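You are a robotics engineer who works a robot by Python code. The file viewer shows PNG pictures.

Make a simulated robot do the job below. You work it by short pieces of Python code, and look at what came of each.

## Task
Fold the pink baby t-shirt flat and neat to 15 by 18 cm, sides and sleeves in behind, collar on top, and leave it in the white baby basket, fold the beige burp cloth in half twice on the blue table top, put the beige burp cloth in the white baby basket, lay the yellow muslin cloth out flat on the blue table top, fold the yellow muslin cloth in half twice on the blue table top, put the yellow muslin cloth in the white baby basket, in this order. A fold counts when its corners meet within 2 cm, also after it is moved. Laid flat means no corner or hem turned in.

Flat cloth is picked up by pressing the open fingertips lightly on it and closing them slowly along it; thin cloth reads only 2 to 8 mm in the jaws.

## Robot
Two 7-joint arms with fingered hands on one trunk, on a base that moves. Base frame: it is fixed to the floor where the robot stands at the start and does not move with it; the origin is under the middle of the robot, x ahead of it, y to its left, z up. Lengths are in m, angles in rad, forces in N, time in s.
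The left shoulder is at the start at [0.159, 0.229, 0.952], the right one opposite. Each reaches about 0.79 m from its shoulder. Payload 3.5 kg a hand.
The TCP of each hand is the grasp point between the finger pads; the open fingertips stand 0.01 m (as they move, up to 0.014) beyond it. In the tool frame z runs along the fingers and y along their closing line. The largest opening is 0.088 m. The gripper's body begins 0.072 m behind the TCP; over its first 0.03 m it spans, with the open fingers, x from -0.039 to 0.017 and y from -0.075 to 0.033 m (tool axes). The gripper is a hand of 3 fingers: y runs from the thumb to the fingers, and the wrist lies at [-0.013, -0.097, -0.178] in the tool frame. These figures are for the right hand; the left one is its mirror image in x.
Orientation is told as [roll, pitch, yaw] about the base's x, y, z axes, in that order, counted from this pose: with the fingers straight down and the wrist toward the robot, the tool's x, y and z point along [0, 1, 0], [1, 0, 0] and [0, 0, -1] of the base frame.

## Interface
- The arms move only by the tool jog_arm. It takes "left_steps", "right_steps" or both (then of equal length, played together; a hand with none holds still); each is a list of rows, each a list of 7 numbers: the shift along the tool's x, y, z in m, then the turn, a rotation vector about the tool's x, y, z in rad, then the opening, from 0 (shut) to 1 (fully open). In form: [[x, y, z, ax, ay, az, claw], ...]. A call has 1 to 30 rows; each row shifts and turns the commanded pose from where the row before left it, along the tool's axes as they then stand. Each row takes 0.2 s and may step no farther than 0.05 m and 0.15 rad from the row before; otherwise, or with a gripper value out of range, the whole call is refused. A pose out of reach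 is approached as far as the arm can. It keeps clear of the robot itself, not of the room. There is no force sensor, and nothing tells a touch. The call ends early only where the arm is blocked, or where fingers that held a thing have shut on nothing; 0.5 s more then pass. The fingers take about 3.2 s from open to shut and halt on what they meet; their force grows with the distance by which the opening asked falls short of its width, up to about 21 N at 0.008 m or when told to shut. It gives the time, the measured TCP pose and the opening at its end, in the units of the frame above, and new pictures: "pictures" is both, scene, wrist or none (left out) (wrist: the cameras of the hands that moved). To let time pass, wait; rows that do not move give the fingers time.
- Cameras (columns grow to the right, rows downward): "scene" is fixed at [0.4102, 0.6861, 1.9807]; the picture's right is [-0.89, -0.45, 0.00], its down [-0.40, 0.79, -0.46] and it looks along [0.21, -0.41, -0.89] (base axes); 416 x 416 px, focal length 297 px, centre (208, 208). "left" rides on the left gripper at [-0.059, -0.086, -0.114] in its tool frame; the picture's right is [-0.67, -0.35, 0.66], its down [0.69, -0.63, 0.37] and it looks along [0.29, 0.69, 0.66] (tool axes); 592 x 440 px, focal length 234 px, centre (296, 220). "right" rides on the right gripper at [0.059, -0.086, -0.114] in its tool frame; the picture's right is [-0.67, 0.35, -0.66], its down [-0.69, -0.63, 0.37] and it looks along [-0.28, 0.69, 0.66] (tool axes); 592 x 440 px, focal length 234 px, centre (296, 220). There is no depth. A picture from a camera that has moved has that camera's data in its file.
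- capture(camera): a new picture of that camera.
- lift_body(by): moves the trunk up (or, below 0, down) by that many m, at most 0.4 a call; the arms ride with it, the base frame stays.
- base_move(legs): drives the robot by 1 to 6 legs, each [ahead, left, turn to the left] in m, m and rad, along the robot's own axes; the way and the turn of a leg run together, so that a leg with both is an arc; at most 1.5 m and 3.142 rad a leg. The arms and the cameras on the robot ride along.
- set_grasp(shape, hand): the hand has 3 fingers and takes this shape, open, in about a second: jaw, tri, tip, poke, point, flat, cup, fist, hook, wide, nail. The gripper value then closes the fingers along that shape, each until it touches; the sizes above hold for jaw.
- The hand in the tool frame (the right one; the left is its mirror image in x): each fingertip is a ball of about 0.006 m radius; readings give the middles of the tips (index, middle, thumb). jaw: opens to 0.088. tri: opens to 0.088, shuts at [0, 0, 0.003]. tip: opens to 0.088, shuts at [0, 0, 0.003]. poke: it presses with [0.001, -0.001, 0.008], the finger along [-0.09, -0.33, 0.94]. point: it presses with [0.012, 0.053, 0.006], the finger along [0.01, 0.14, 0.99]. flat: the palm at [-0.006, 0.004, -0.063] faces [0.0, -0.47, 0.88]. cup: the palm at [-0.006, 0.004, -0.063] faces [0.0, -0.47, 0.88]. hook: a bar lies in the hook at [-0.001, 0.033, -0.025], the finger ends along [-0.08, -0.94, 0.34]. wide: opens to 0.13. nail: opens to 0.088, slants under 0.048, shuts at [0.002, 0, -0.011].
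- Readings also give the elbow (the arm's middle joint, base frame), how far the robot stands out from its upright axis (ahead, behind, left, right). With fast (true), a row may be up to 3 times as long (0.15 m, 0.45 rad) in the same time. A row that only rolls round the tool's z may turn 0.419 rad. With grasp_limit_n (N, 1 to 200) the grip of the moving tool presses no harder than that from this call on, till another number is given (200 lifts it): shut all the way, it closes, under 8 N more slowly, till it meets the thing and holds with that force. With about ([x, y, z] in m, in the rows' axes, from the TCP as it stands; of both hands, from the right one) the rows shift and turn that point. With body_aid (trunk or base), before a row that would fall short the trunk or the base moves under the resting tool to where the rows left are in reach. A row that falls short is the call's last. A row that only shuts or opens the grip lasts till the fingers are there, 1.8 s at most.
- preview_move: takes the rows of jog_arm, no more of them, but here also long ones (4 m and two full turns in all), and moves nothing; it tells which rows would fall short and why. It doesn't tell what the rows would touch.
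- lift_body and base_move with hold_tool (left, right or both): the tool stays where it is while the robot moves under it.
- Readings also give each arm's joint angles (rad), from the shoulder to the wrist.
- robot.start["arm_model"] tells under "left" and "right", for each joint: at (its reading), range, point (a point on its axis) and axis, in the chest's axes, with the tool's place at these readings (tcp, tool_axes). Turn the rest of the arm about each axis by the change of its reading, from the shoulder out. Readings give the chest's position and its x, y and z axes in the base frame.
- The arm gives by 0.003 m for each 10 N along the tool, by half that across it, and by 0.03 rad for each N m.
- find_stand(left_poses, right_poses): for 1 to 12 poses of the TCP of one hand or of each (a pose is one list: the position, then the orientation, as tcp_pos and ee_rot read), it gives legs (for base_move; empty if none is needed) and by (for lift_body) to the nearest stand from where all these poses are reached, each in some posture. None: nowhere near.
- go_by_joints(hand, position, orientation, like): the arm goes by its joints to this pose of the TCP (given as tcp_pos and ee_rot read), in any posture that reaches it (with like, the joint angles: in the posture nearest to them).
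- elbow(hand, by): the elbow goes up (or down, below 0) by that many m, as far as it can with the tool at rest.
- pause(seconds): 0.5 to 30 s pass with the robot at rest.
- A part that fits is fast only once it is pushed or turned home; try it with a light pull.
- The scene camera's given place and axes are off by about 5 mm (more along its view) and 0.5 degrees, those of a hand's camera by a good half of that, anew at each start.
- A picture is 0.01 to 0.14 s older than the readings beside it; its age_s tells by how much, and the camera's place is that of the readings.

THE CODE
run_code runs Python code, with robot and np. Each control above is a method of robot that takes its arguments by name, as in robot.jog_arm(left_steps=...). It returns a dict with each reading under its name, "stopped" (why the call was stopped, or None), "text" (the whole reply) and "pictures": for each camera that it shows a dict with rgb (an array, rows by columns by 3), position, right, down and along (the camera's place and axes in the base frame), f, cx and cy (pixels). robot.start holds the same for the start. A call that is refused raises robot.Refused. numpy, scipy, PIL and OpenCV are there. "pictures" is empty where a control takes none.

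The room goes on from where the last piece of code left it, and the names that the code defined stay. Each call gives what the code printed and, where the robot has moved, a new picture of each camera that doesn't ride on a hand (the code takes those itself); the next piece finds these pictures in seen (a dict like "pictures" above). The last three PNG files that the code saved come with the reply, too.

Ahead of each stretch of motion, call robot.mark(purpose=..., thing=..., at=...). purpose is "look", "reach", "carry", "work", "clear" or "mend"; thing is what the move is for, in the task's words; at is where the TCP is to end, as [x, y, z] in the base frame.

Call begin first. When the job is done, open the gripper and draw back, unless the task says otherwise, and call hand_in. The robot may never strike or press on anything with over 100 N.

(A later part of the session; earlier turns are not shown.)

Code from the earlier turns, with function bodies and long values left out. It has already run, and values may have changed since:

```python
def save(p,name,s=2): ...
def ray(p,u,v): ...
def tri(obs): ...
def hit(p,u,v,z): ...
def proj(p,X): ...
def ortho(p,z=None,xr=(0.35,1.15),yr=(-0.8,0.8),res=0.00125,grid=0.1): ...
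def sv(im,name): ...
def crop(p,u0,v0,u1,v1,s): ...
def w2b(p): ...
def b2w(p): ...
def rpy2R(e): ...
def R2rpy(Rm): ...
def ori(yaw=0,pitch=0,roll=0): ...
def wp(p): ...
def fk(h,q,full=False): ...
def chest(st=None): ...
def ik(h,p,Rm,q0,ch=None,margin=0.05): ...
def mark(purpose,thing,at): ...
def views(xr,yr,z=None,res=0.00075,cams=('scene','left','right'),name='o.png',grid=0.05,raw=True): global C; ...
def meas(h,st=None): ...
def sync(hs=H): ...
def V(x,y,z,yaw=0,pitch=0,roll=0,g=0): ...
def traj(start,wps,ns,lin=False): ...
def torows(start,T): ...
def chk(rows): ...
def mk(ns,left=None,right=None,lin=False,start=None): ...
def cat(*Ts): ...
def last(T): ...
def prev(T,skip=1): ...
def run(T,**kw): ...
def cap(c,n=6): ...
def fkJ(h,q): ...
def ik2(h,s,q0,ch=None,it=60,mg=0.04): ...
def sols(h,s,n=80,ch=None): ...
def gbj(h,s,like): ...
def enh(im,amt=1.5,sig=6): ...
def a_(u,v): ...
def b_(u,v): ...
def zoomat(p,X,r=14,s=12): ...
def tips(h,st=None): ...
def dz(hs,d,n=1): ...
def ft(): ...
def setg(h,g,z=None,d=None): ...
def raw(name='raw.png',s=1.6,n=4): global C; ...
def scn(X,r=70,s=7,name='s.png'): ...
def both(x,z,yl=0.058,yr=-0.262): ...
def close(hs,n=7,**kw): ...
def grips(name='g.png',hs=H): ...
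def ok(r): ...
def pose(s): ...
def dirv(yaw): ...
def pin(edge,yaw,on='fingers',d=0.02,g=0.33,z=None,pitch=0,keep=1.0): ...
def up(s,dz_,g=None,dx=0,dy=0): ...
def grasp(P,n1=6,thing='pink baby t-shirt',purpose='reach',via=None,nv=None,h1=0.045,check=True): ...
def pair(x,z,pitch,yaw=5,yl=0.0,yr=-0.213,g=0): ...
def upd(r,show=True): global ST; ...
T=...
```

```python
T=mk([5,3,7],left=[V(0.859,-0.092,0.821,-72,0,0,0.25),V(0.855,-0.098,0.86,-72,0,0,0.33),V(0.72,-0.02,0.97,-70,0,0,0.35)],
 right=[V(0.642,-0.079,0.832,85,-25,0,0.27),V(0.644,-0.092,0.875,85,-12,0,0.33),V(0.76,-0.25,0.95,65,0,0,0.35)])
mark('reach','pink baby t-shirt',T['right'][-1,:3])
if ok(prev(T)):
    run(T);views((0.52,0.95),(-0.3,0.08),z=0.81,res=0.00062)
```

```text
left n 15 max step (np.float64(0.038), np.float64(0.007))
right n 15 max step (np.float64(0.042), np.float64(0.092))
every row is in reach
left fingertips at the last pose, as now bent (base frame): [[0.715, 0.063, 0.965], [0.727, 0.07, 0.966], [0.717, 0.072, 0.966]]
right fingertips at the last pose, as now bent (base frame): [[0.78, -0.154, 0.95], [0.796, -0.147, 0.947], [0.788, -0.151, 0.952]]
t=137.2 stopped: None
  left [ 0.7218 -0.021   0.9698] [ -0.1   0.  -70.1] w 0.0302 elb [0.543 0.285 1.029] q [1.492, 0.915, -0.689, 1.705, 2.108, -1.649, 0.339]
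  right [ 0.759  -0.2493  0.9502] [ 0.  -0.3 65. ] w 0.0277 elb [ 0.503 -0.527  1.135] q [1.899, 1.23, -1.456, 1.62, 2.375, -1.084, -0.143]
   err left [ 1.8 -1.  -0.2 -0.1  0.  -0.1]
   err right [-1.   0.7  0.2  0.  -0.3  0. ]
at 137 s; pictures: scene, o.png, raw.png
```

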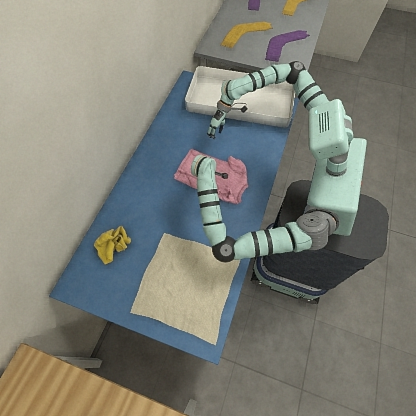

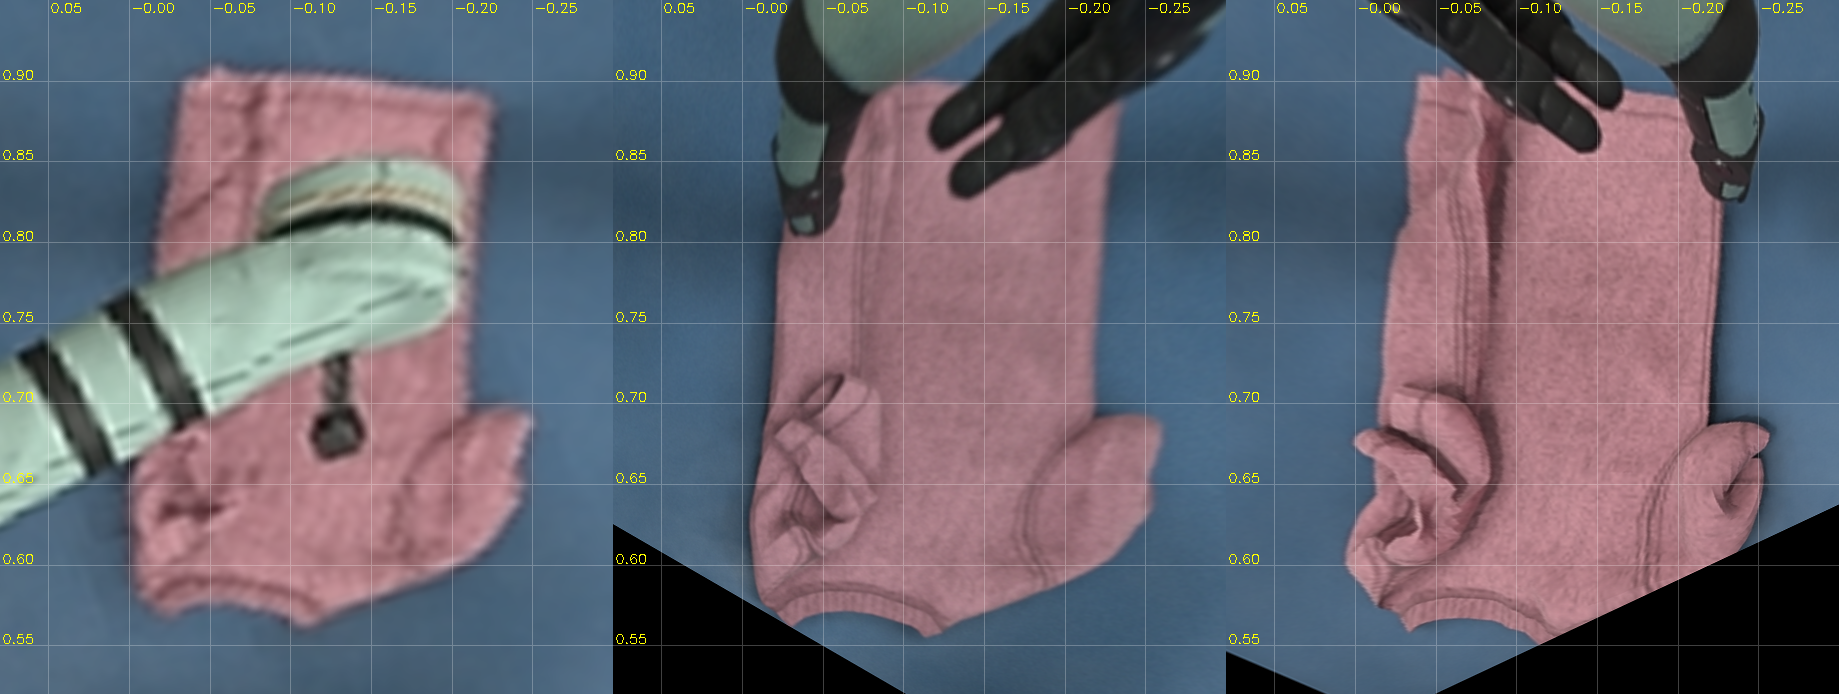

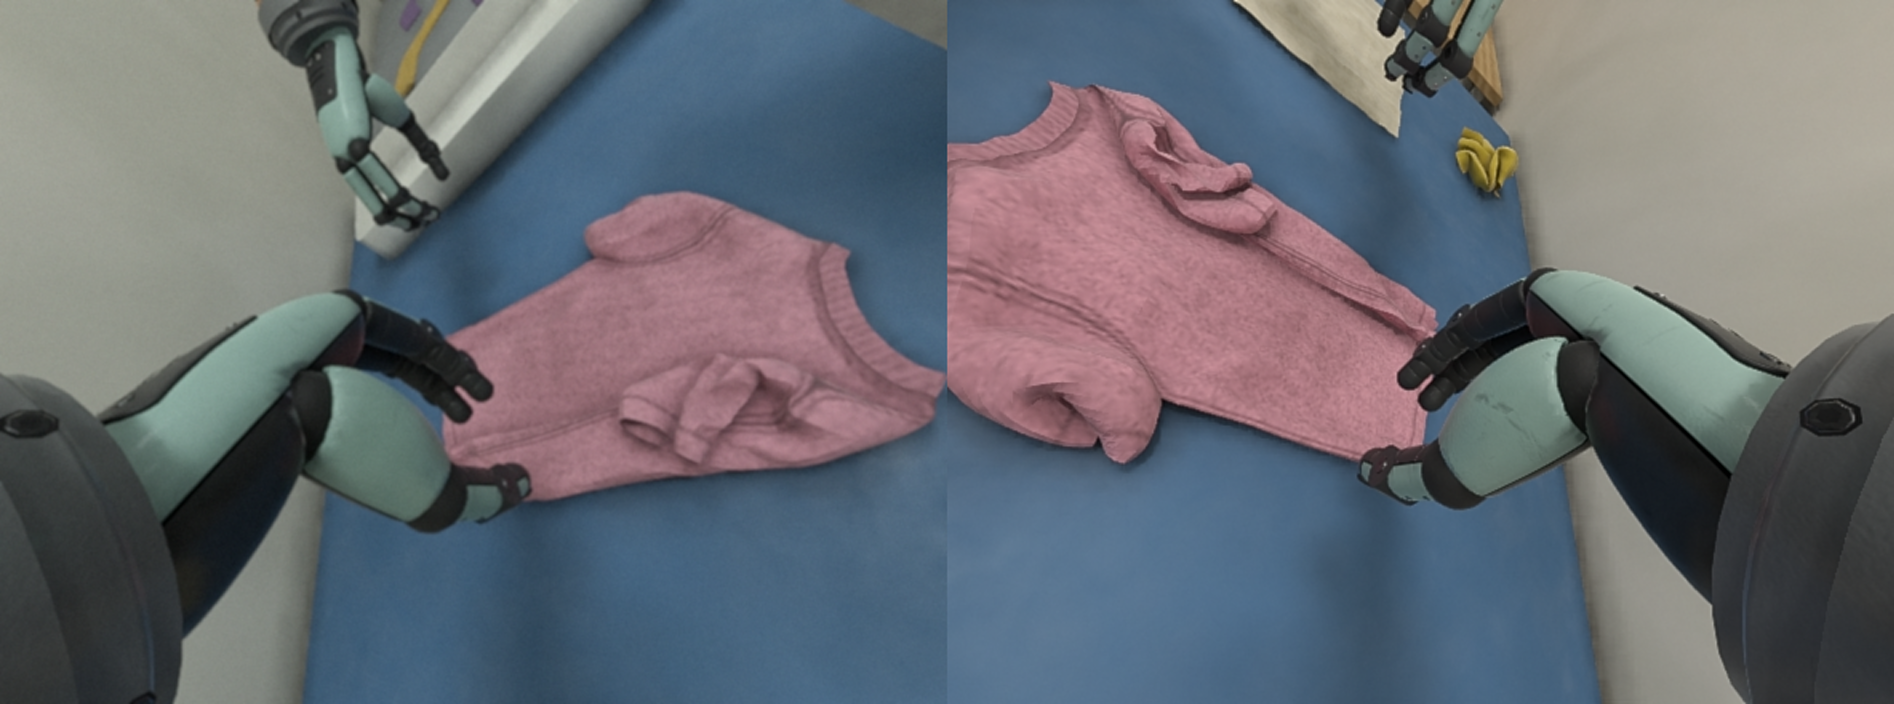

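```python
Cl,Cr=cap('left',16),cap('right',10)
sv(np.hstack([enh(crop(Cl,375,205,535,305,6),2,8),enh(crop(Cr,80,50,220,150,6),1.0,8)]),'a.png')
sv(np.hstack([enh(crop(Cl,350,105,490,205,6),2,8),enh(crop(Cr,0,200,160,300,6),1.0,8)]),'b.png')
print(Cl['position'],Cr['position'])
```

```text
[0.6379 0.039  1.0842] [ 0.6696 -0.3026  1.0644]
at 137 s; pictures: a.png, b.png
```

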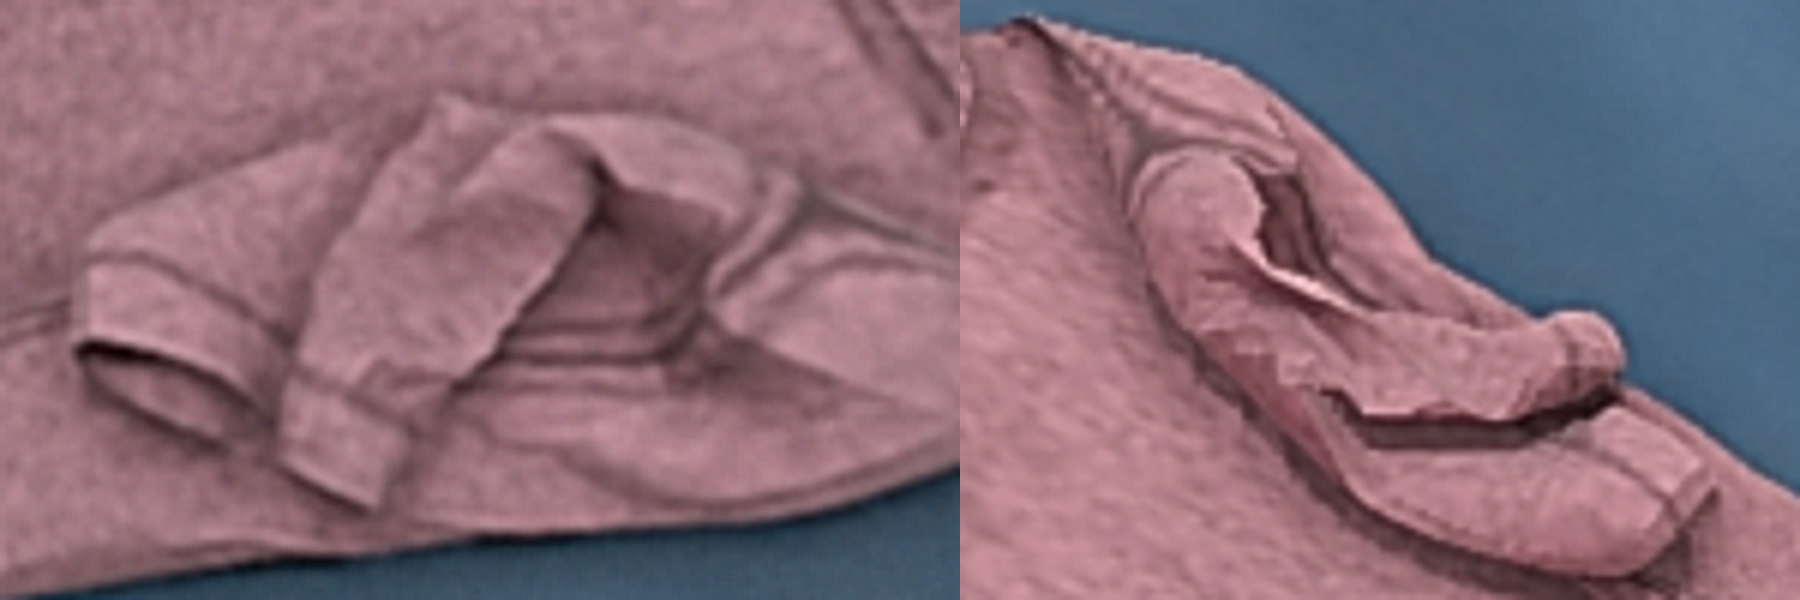

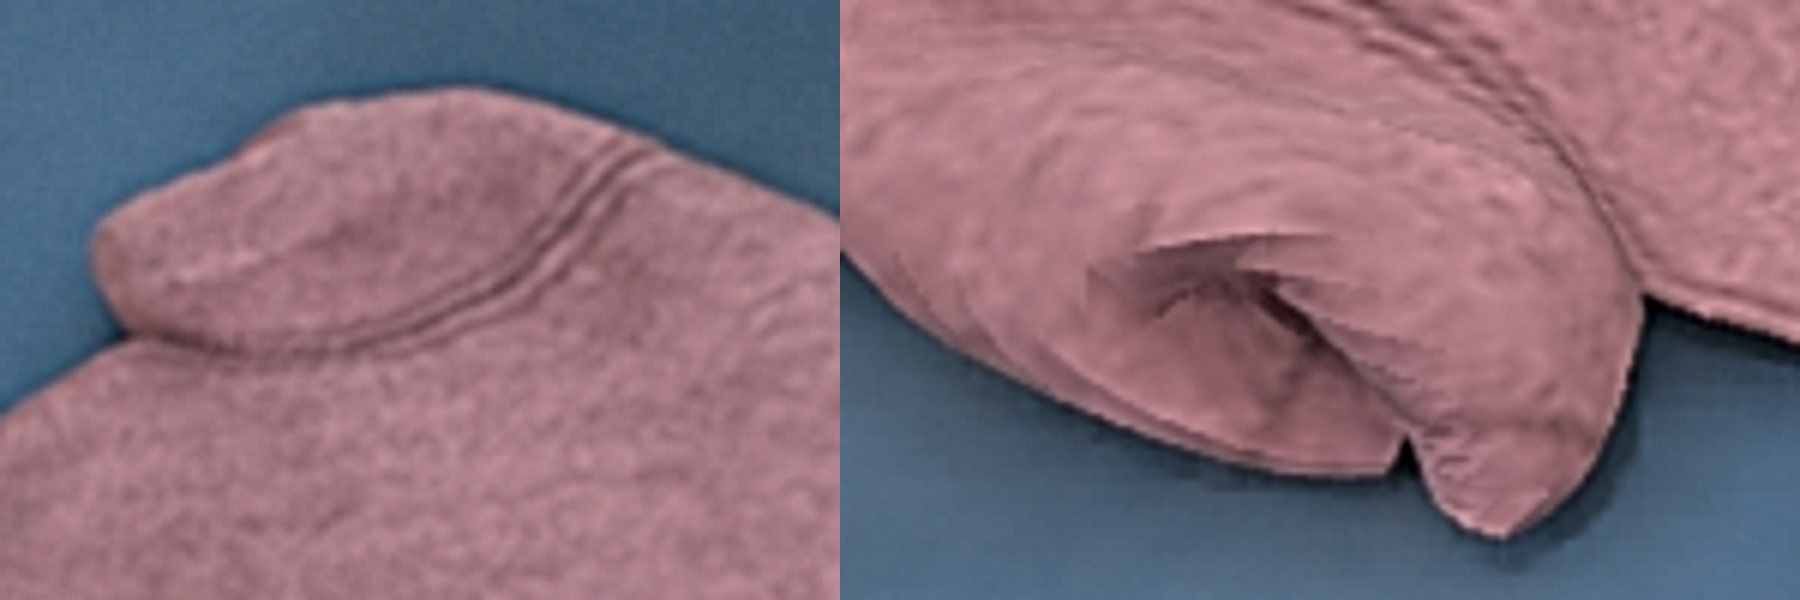

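```python
def A_(l,r): return tri([(Cl,375+l[0]/6,205+l[1]/6),(Cr,80+(r[0]-960)/6,50+r[1]/6)])
print('tongue far corner',A_((278,458),(1620,375)))
print('tongue near corner',A_((378,508),(1600,315)))
print('tongue stitch',A_((295,372),(1565,375)))
print('lower lobe',A_((78,345),(1715,485)))
print('lower lobe2',A_((88,258),(1672,520)))
print('peak',A_((445,98),(1270,360)))
print('shoulder',A_((705,298),(1275,105)))
def B_(l,r): return tri([(Cl,350+l[0]/6,105+l[1]/6),(Cr,(r[0]-840)/6,200+r[1]/6)])
print('armpit',B_((128,338),(1645,295)),'cuff',B_((100,225),(1505,538)))
print(hit(Cr,(1390-840)/6,200+475/6,0.807),hit(Cr,(1200-840)/6,200+455/6,0.807),hit(Cr,(1280-840)/6,200+300/6,0.812))
```

```text
tongue far corner (array([ 0.6857, -0.0283,  0.824 ]), [0.0022, 0.0022])
tongue near corner (array([ 0.6762, -0.0164,  0.8249]), [0.0005, 0.0005])
tongue stitch (array([ 0.677 , -0.0402,  0.8266]), [0.0027, 0.0027])
lower lobe (array([ 0.7086, -0.0541,  0.8341]), [0.0017, 0.0017])
lower lobe2 (array([ 0.7026, -0.0692,  0.8334]), [0.001, 0.001])
peak (array([ 0.6369, -0.0765,  0.826 ]), [0.0042, 0.0042])
shoulder (array([ 0.6205, -0.03  ,  0.8374]), [0.0049, 0.0049])
armpit (array([ 0.6888, -0.2178,  0.8103]), [0.0028, 0.0028]) cuff (array([ 0.6845, -0.2566,  0.8117]), [0.0027, 0.0027])
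[ 0.6665 -0.2504  0.807 ] [ 0.6471 -0.252   0.807 ] [ 0.6469 -0.2317  0.812 ]
at 137 s; pictures: none, as the robot has not moved
```

```python
sync()
a=V(0.673,-0.032,0.8255,-53,0,0,0.32);b=a.copy();b[6]=0
grasp({'left':(a,b)},n1=6,h1=0.04)
sv(enh(crop(cap('right',6),60,20,260,170,5),1.0,8),'a.png')
```

```text
left n 19 max step (np.float64(0.026), np.float64(0.072))
every row is in reach
left fingertips at the last pose, as now bent (base frame): [[0.682, 0.033, 0.822], [0.693, 0.043, 0.822], [0.657, 0.066, 0.823]]
t=139.8 stopped: None
  left [ 0.6727 -0.031   0.8253] [  0.2   0.2 -52.9] w 0.029 elb [0.506 0.31  0.948] q [1.168, 0.915, -0.812, 2.056, 1.494, -1.415, 0.749]
  right [ 0.7589 -0.2493  0.9503] [ 0.  -0.3 65. ] w 0.0277 elb [ 0.503 -0.527  1.134] q [1.899, 1.23, -1.456, 1.62, 2.375, -1.084, -0.143]
   err left [-0.3  1.  -0.2  0.1  0.2  0.2]
t=142.2 stopped: None
  left [ 0.6727 -0.0312  0.8255] [  0.2   0.2 -52.9] w 0.0071 elb [0.506 0.31  0.948] q [1.168, 0.915, -0.812, 2.056, 1.494, -1.415, 0.749]
  right [ 0.759  -0.2493  0.9502] [ 0.  -0.3 65. ] w 0.0277 elb [ 0.503 -0.527  1.134] q [1.899, 1.23, -1.456, 1.62, 2.375, -1.084, -0.145]
   err left [-0.3  0.8  0.   0.1  0.2  0.2]
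   left [-0.0083  0.0062  0.002   0.0097  0.0071  0.001   0.0001 -0.0009 -0.0009] tipz [0.8234 0.8245 0.8264]
   right [ 0.0049  0.0208  0.0027 -0.0089  0.0204  0.0039  0.     -0.0208  0.003 ] tipz [0.9476 0.9464 0.9471]
at 143 s; pictures: scene, g.png, a.png
```

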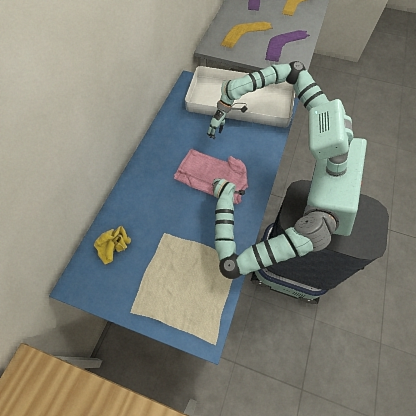

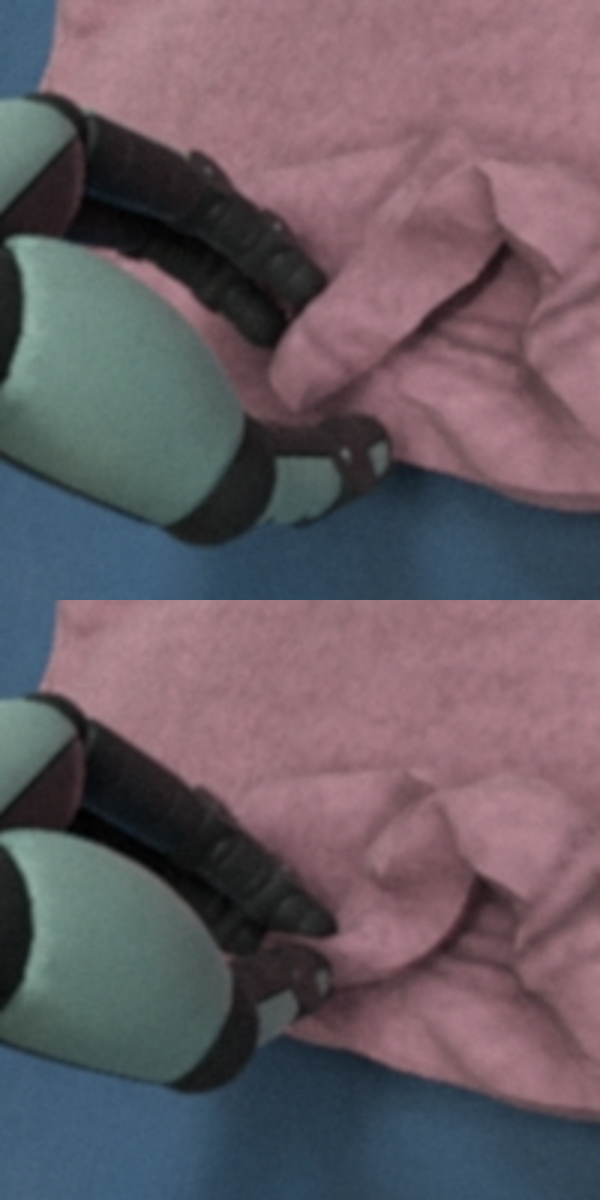

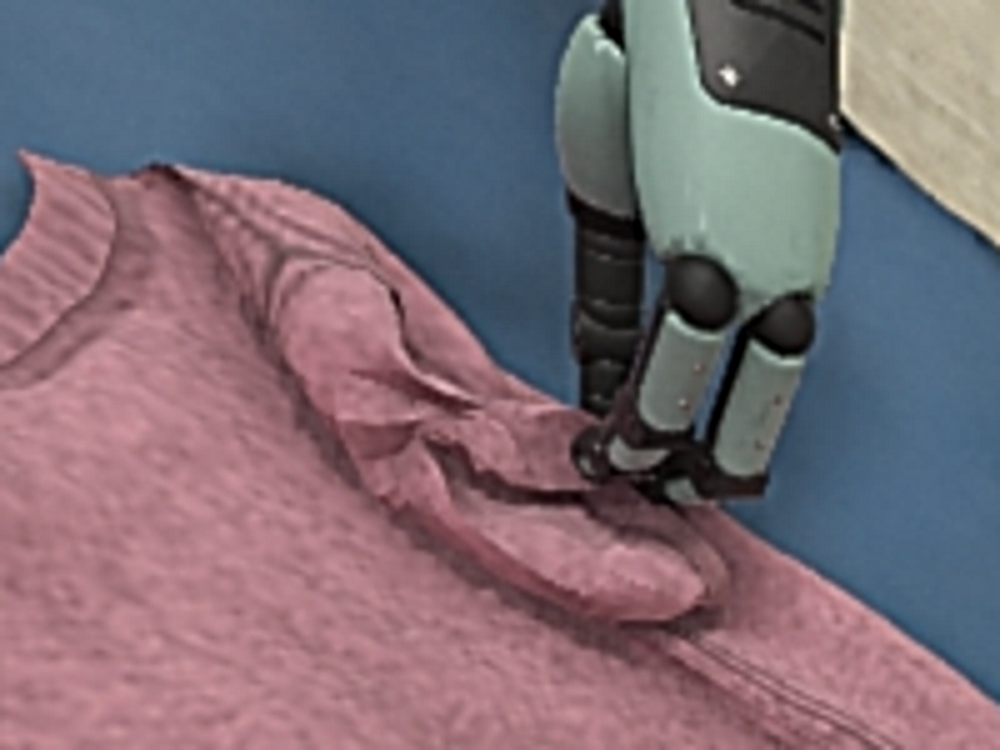

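```python
T=mk([3,4,4],left=[V(0.668,-0.045,0.855,-62),V(0.655,-0.085,0.855,-88),V(0.648,-0.112,0.826,-108)])
mark('work','pink baby t-shirt',T['left'][-1,:3])
if ok(prev(T)):
    run(T);views((0.52,0.95),(-0.3,0.08),z=0.815,res=0.00062)
```

```text
left n 11 max step (np.float64(0.015), np.float64(0.128))
every row is in reach
left fingertips at the last pose, as now bent (base frame): [[0.653, -0.039, 0.822], [0.665, -0.04, 0.823], [0.66, -0.031, 0.826]]
t=145.4 stopped: None
  left [ 0.6477 -0.1115  0.8252] [   0.2    0.1 -108.1] w 0.004 elb [0.551 0.223 0.942] q [1.321, 0.621, -0.855, 1.677, 2.089, -1.597, -0.239]
  right [ 0.759  -0.2495  0.9503] [ 0.  -0.3 65. ] w 0.0277 elb [ 0.503 -0.527  1.134] q [1.901, 1.23, -1.456, 1.621, 2.375, -1.084, -0.143]
   err left [-0.3  0.5 -0.8 -0.1  0.1  0.2]
at 146 s; pictures: scene, o.png, raw.png
```

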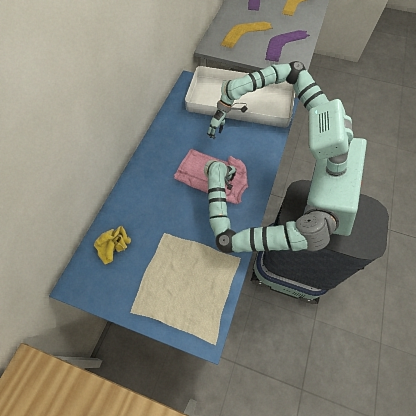

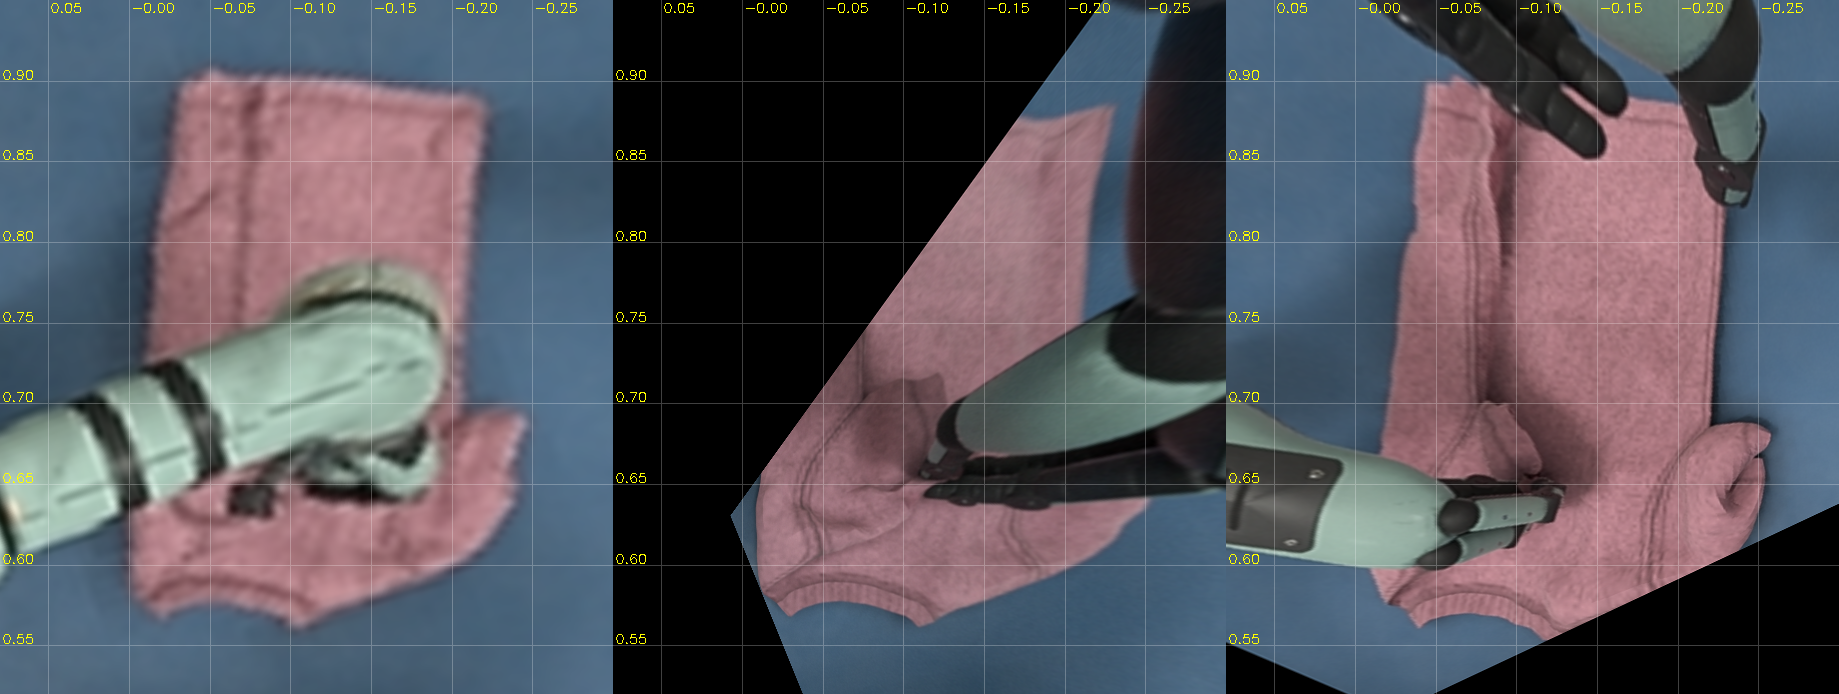

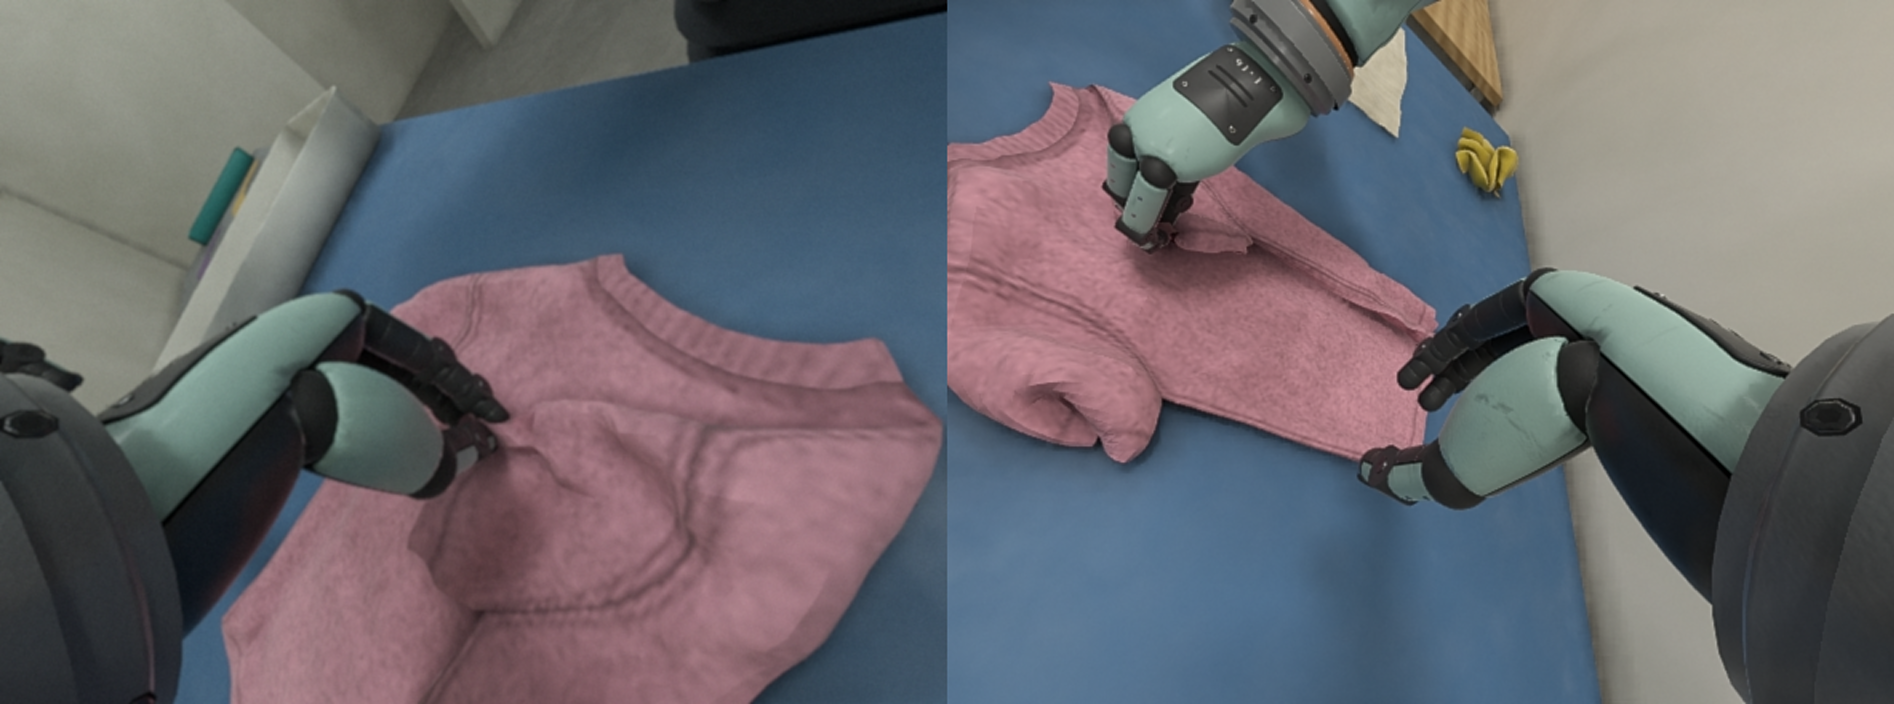

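```python
T=mk([4,3],left=[V(0.647,-0.119,0.825,-108,0,0,0.24),V(0.648,-0.135,0.87,-104,0,0,0.28)],right=[V(0.80,-0.252,0.93,68,0,0,0.33),V(0.845,-0.25,0.885,72,0,0,0.33)])
mark('reach','pink baby t-shirt',[0.652,-0.257,0.81])
if ok(prev(T)):
    run(T)
    a,b=pin((0.652,-0.252),-88,on='thumb',d=0.013,g=0.28,z=0.8092,keep=0.0)
    T=mk([6,3,3],left=[up(a,0.045,dy=-0.008),up(a,0.012,dy=-0.008),a])
    if ok(prev(T)):
        run(T);g0=crop(cap('left',4),200,150,400,350,4)
        run(mk([6,1],left=[b,b],lin=True));ft()
        sv(np.hstack([g0,crop(cap('left',4),200,150,400,350,4)]),'g.png')
        views((0.52,0.95),(-0.3,0.08),z=0.81,res=0.00062)
```

```text
left n 7 max step (np.float64(0.023), np.float64(0.034))
right n 7 max step (np.float64(0.028), np.float64(0.03))
every row is in reach
left fingertips at the last pose, as now bent (base frame): [[0.653, -0.056, 0.867], [0.666, -0.063, 0.866], [0.662, -0.054, 0.87]]
right fingertips at the last pose, as now bent (base frame): [[0.869, -0.123, 0.882], [0.883, -0.126, 0.881], [0.866, -0.165, 0.882]]
t=148.3 stopped: None
  left [ 0.647  -0.1346  0.8698] [  -0.1    0.3 -103.8] w 0.0241 elb [0.565 0.208 0.972] q [1.44, 0.607, -0.864, 1.686, 2.107, -1.585, -0.079]
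  right [ 0.8447 -0.2501  0.8849] [ 0.2  0.1 72. ] w 0.0277 elb [ 0.558 -0.459  1.078] q [1.759, 0.906, -1.389, 1.037, 2.538, -1.26, -0.539]
   err left [-1.   0.4 -0.2  0.2  0.3 -0.1]
   err right [-0.3 -0.1 -0.1  0.   0.1  0.2]
left n 12 max step (np.float64(0.032), np.float64(0.067))
every row is in reach
left fingertips at the last pose, as now bent (base frame): [[0.677, -0.193, 0.805], [0.692, -0.191, 0.805], [0.676, -0.156, 0.805]]
t=151.0 stopped: None
  left [ 0.6518 -0.2583  0.8107] [  0.1   0.1 -88. ] w 0.0246 elb [0.565 0.109 0.947] q [1.47, 0.272, -1.0, 1.436, 1.656, -1.34, 0.161]
  right [ 0.8442 -0.2505  0.885 ] [ 0.1  0.1 72. ] w 0.0277 elb [ 0.558 -0.459  1.078] q [1.758, 0.902, -1.391, 1.035, 2.536, -1.258, -0.541]
   err left [-0.4 -0.9  1.5  0.   0.1  0.1]
t=154.1 stopped: None
  left [ 0.6525 -0.2575  0.8091] [  0.1   0.1 -88. ] w 0.0046 elb [0.565 0.109 0.946] q [1.468, 0.274, -1.0, 1.436, 1.655, -1.339, 0.159]
  right [ 0.845  -0.2507  0.8849] [ 0.1  0.1 72. ] w 0.0277 elb [ 0.558 -0.458  1.078] q [1.758, 0.902, -1.389, 1.031, 2.536, -1.258, -0.543]
   err left [ 0.3 -0.2 -0.1  0.   0.1  0.1]
   left [-0.0006  0.0067  0.0018  0.0093  0.0045  0.0005  0.0015  0.0034 -0.0023] tipz [0.8073 0.8086 0.8114]
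   right [ 0.0049  0.0208  0.0027 -0.0089  0.0204  0.0039  0.     -0.0208  0.003 ] tipz [0.8822 0.8809 0.8819]
at 154 s; pictures: scene, g.png, o.png, raw.png
```

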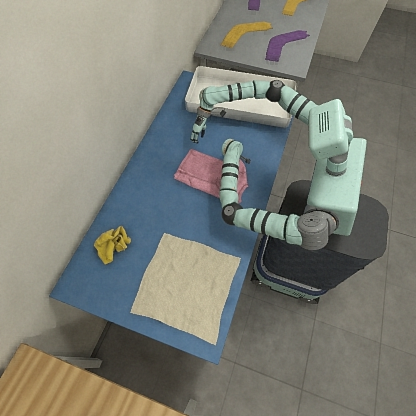

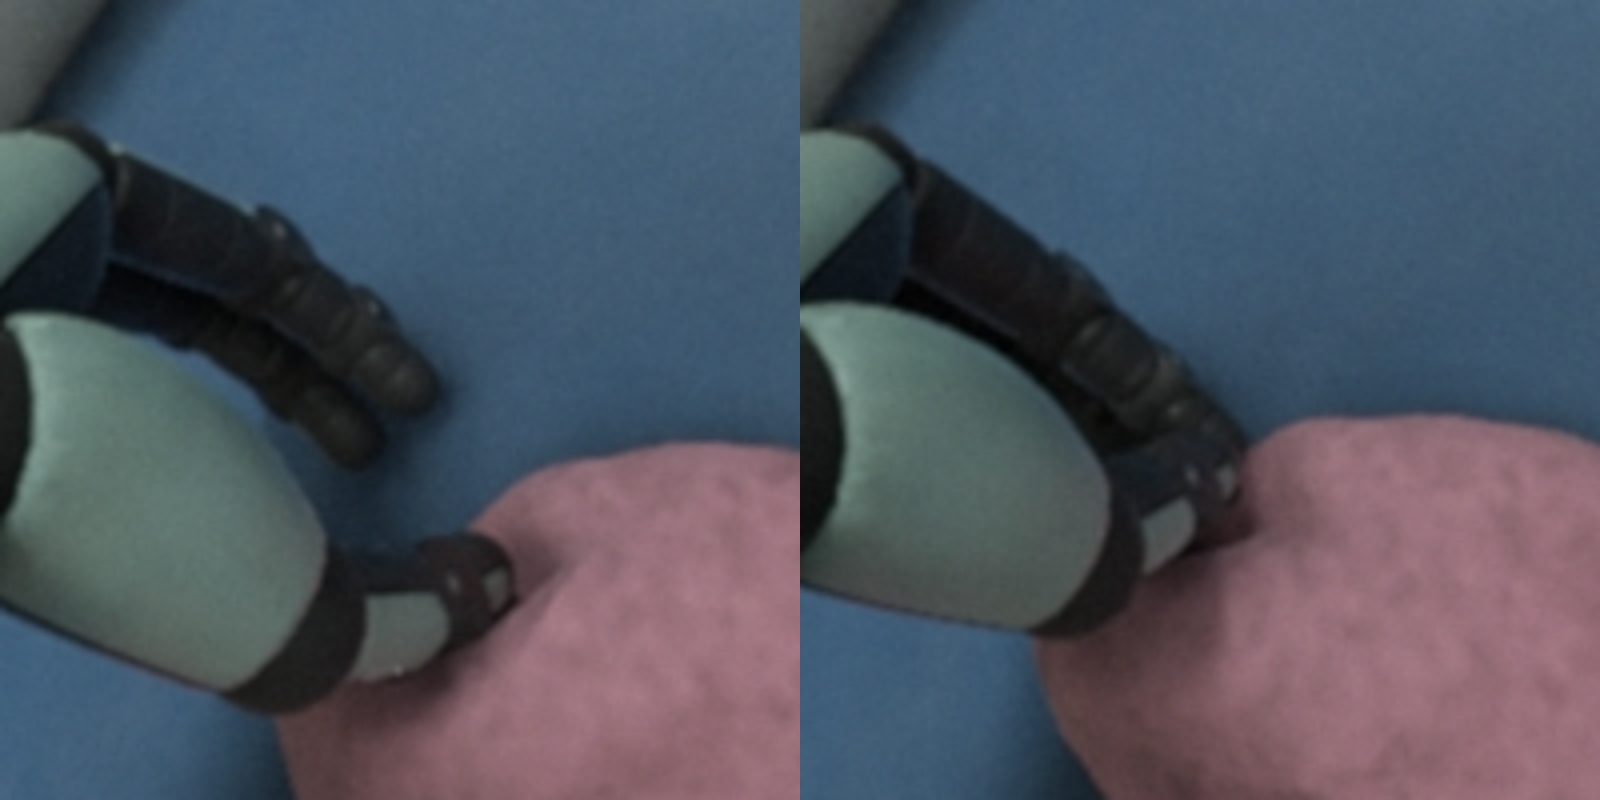

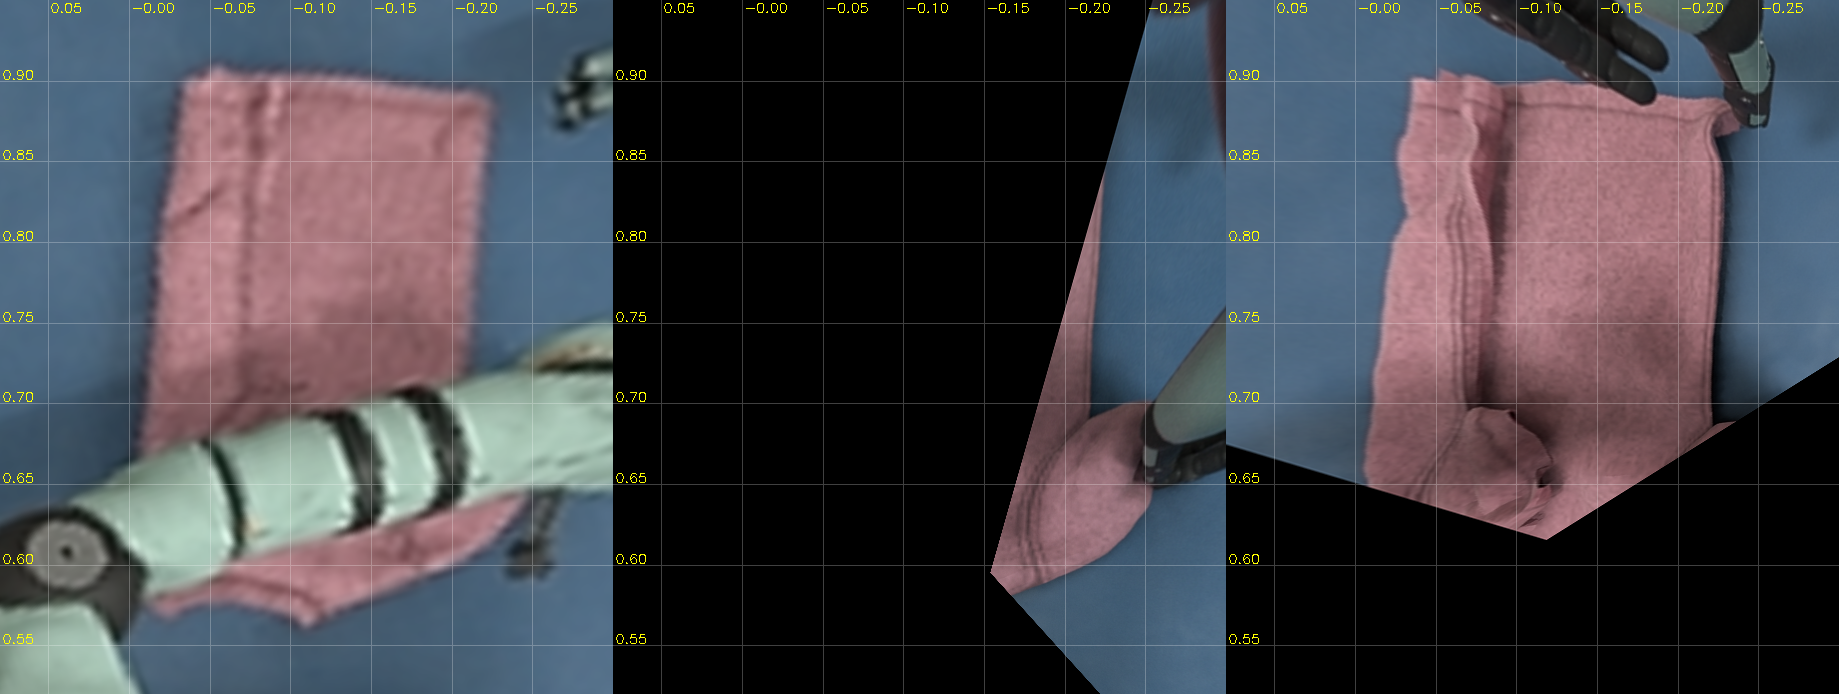

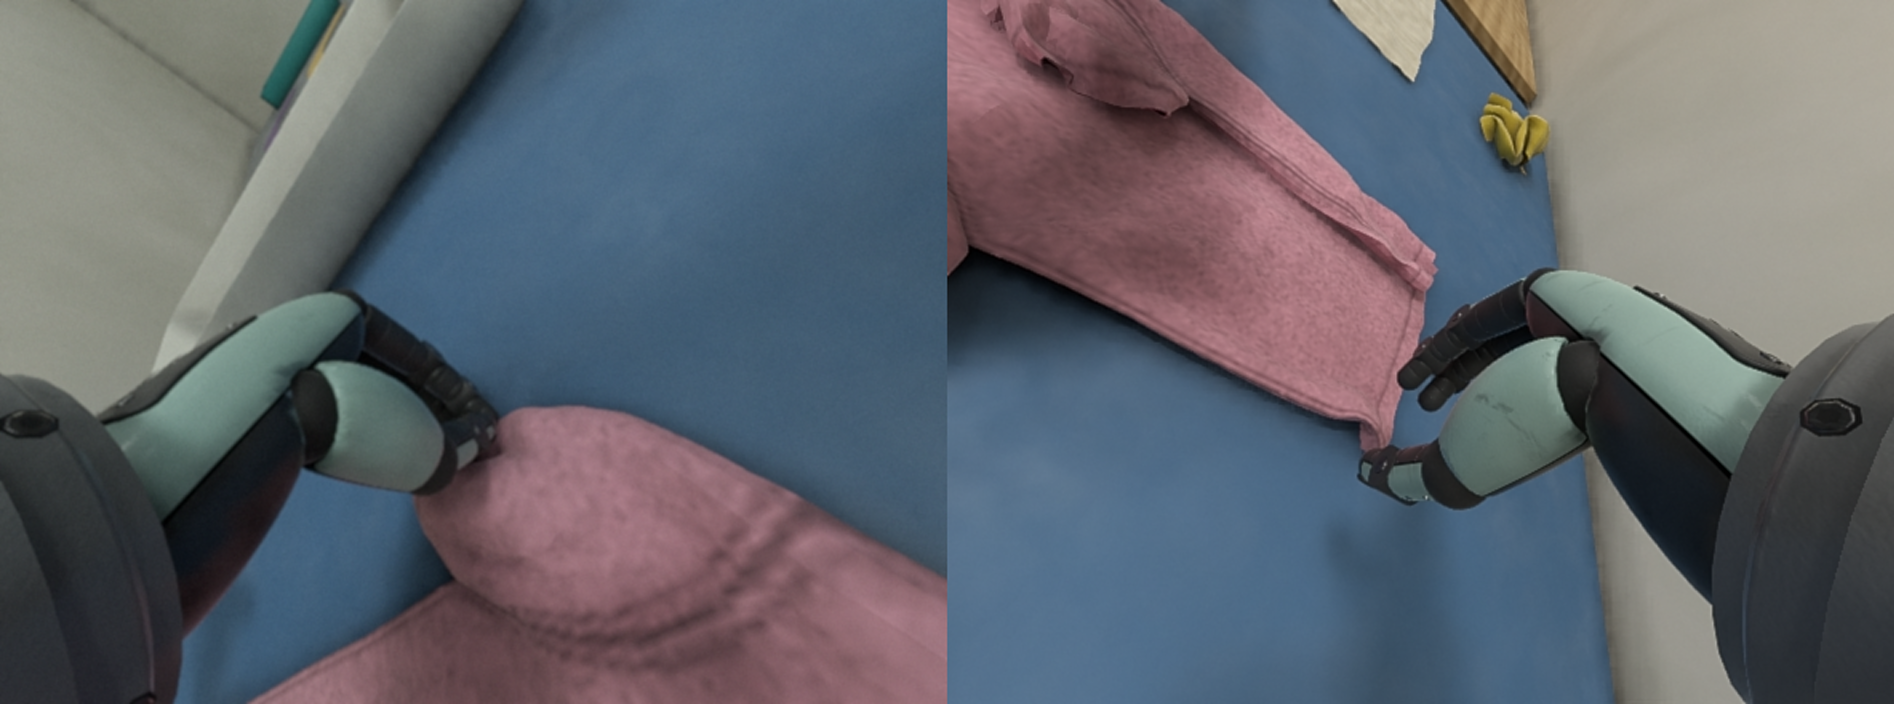

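```python
grasp({'right':pin((0.857,-0.227),74,d=0.017,g=0.33,z=0.8095,keep=0.4)},n1=3,h1=0.04)
```

```text
right n 16 max step (np.float64(0.018), np.float64(0.017))
every row is in reach
right fingertips at the last pose, as now bent (base frame): [[0.877, -0.097, 0.806], [0.891, -0.099, 0.805], [0.876, -0.139, 0.807]]
t=156.1 stopped: None
  left [ 0.652  -0.2573  0.8095] [  0.2   0.1 -88. ] w 0.0021 elb [0.565 0.109 0.946] q [1.466, 0.274, -1.0, 1.435, 1.655, -1.339, 0.157]
  right [ 0.856  -0.2304  0.812 ] [ 0.2  0.2 73.9] w 0.0279 elb [ 0.57  -0.425  1.025] q [1.614, 0.735, -1.276, 0.855, 2.428, -1.248, -0.654]
   err right [-0.  -0.   2.5 -0.1  0.2  0.2]
t=159.3 stopped: None
  left [ 0.6521 -0.2574  0.8095] [  0.1   0.1 -88. ] w 0.0021 elb [0.565 0.109 0.946] q [1.468, 0.274, -1.0, 1.435, 1.656, -1.339, 0.159]
  right [ 0.8579 -0.2256  0.8105] [ 0.2  0.4 73.9] w 0.0036 elb [ 0.572 -0.419  1.024] q [1.62, 0.716, -1.276, 0.834, 2.424, -1.251, -0.653]
   err right [ 0.3 -0.8  1.  -0.1  0.4  0.2]
   left [-0.0017  0.0067  0.0023  0.0089  0.004   0.0019  0.0009  0.003  -0.0006] tipz [0.8072 0.8076 0.8101]
   right [ 0.0094  0.0043  0.0018 -0.0087  0.0036  0.0013  0.0033 -0.0028  0.0016] tipz [0.8087 0.8091 0.8089]
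at 159 s; pictures: scene, g.png
```

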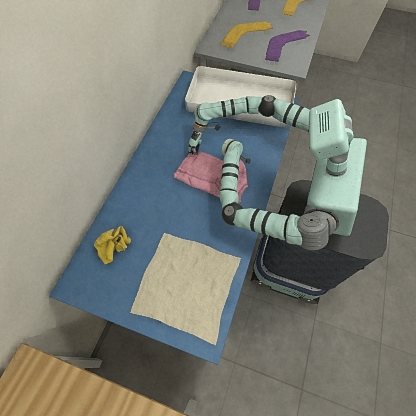

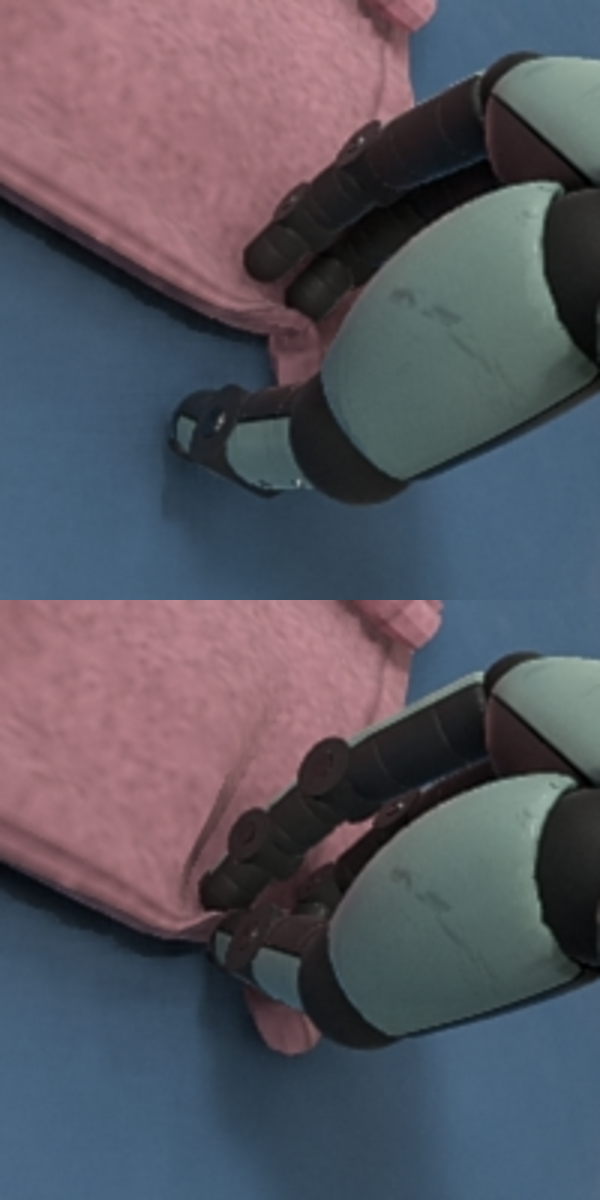

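```python
T=mk([3,3,4,4,3],left=[V(0.638,-0.259,0.828,-90),V(0.633,-0.222,0.868,-90),V(0.634,-0.155,0.89,-90,-5),V(0.637,-0.095,0.868,-90,-10),V(0.64,-0.072,0.842,-90,-12)],
 right=[V(0.858,-0.223,0.82,74),V(0.858,-0.212,0.834,74),V(0.86,-0.185,0.843,74),V(0.861,-0.158,0.837,74),V(0.862,-0.144,0.824,74)])
mark('work','pink baby t-shirt',T['left'][-1,:3])
if ok(prev(T)):
    run(T);ft();views((0.52,0.95),(-0.3,0.08),z=0.815,res=0.00062)
```

```text
left n 17 max step (np.float64(0.022), np.float64(0.029))
right n 17 max step (np.float64(0.008), np.float64(0.0))
every row is in reach
left fingertips at the last pose, as now bent (base frame): [[0.643, 0.0, 0.84], [0.653, 0.004, 0.84], [0.645, 0.005, 0.843]]
right fingertips at the last pose, as now bent (base frame): [[0.864, -0.032, 0.821], [0.883, -0.035, 0.822], [0.87, -0.04, 0.822]]
t=160.7 stopped: stopped in row 6 (left hand): the held thing left the tool; the commanded pose is now the measured one
  left [ 0.6341 -0.2332  0.8588] [  0.2   0.1 -89.7] w 0.0 elb [0.574 0.135 0.972] q [1.524, 0.38, -0.972, 1.607, 1.766, -1.422, 0.265]
  right [ 0.8585 -0.2158  0.8304] [ 0.2  0.5 74. ] w 0.0004 elb [ 0.573 -0.417  1.035] q [1.655, 0.717, -1.272, 0.85, 2.423, -1.276, -0.604]
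clock: 160.7
left_tcp_pos: [0.6579, -0.1536, 0.8588]
left_ee_rot: [0.004, 0.002, -1.442]
left_grip_width: 0.0
left_shape: jaw
left_fingertips: [[-0.0067, 0.0066, 0.0039], [0.0092, 0.0017, 0.0034], [-0.0005, -0.0005, 0.0022]]
left_joint angles: [1.524, 0.38, -0.972, 1.607, 1.766, -1.422, 0.265]
left_elbow: [0.553, 0.204, 0.972]
right_tcp_pos: [0.8785, -0.1088, 0.8304]
right_ee_rot: [0.004, 0.009, 1.414]
right_grip_width: 0.0004
right_shape: jaw
right_fingertips: [[0.0058, 0.0031, 0.0038], [-0.0099, 0.0026, 0.0013], [-0.0011, -0.0007, 0.0001]]
right_joint angles: [1.655, 0.717, -1.272, 0.85, 2.4
   left [-0.0067  0.0066  0.0039  0.0092  0.0017  0.0034 -0.0005 -0.0005  0.0022] tipz [0.8549 0.8554 0.8566]
   right [ 0.0058  0.0031  0.0038 -0.0099  0.0026  0.0013 -0.0011 -0.0007  0.0001] tipz [0.8266 0.829  0.8303]
at 161 s; pictures: scene, o.png, raw.png
```

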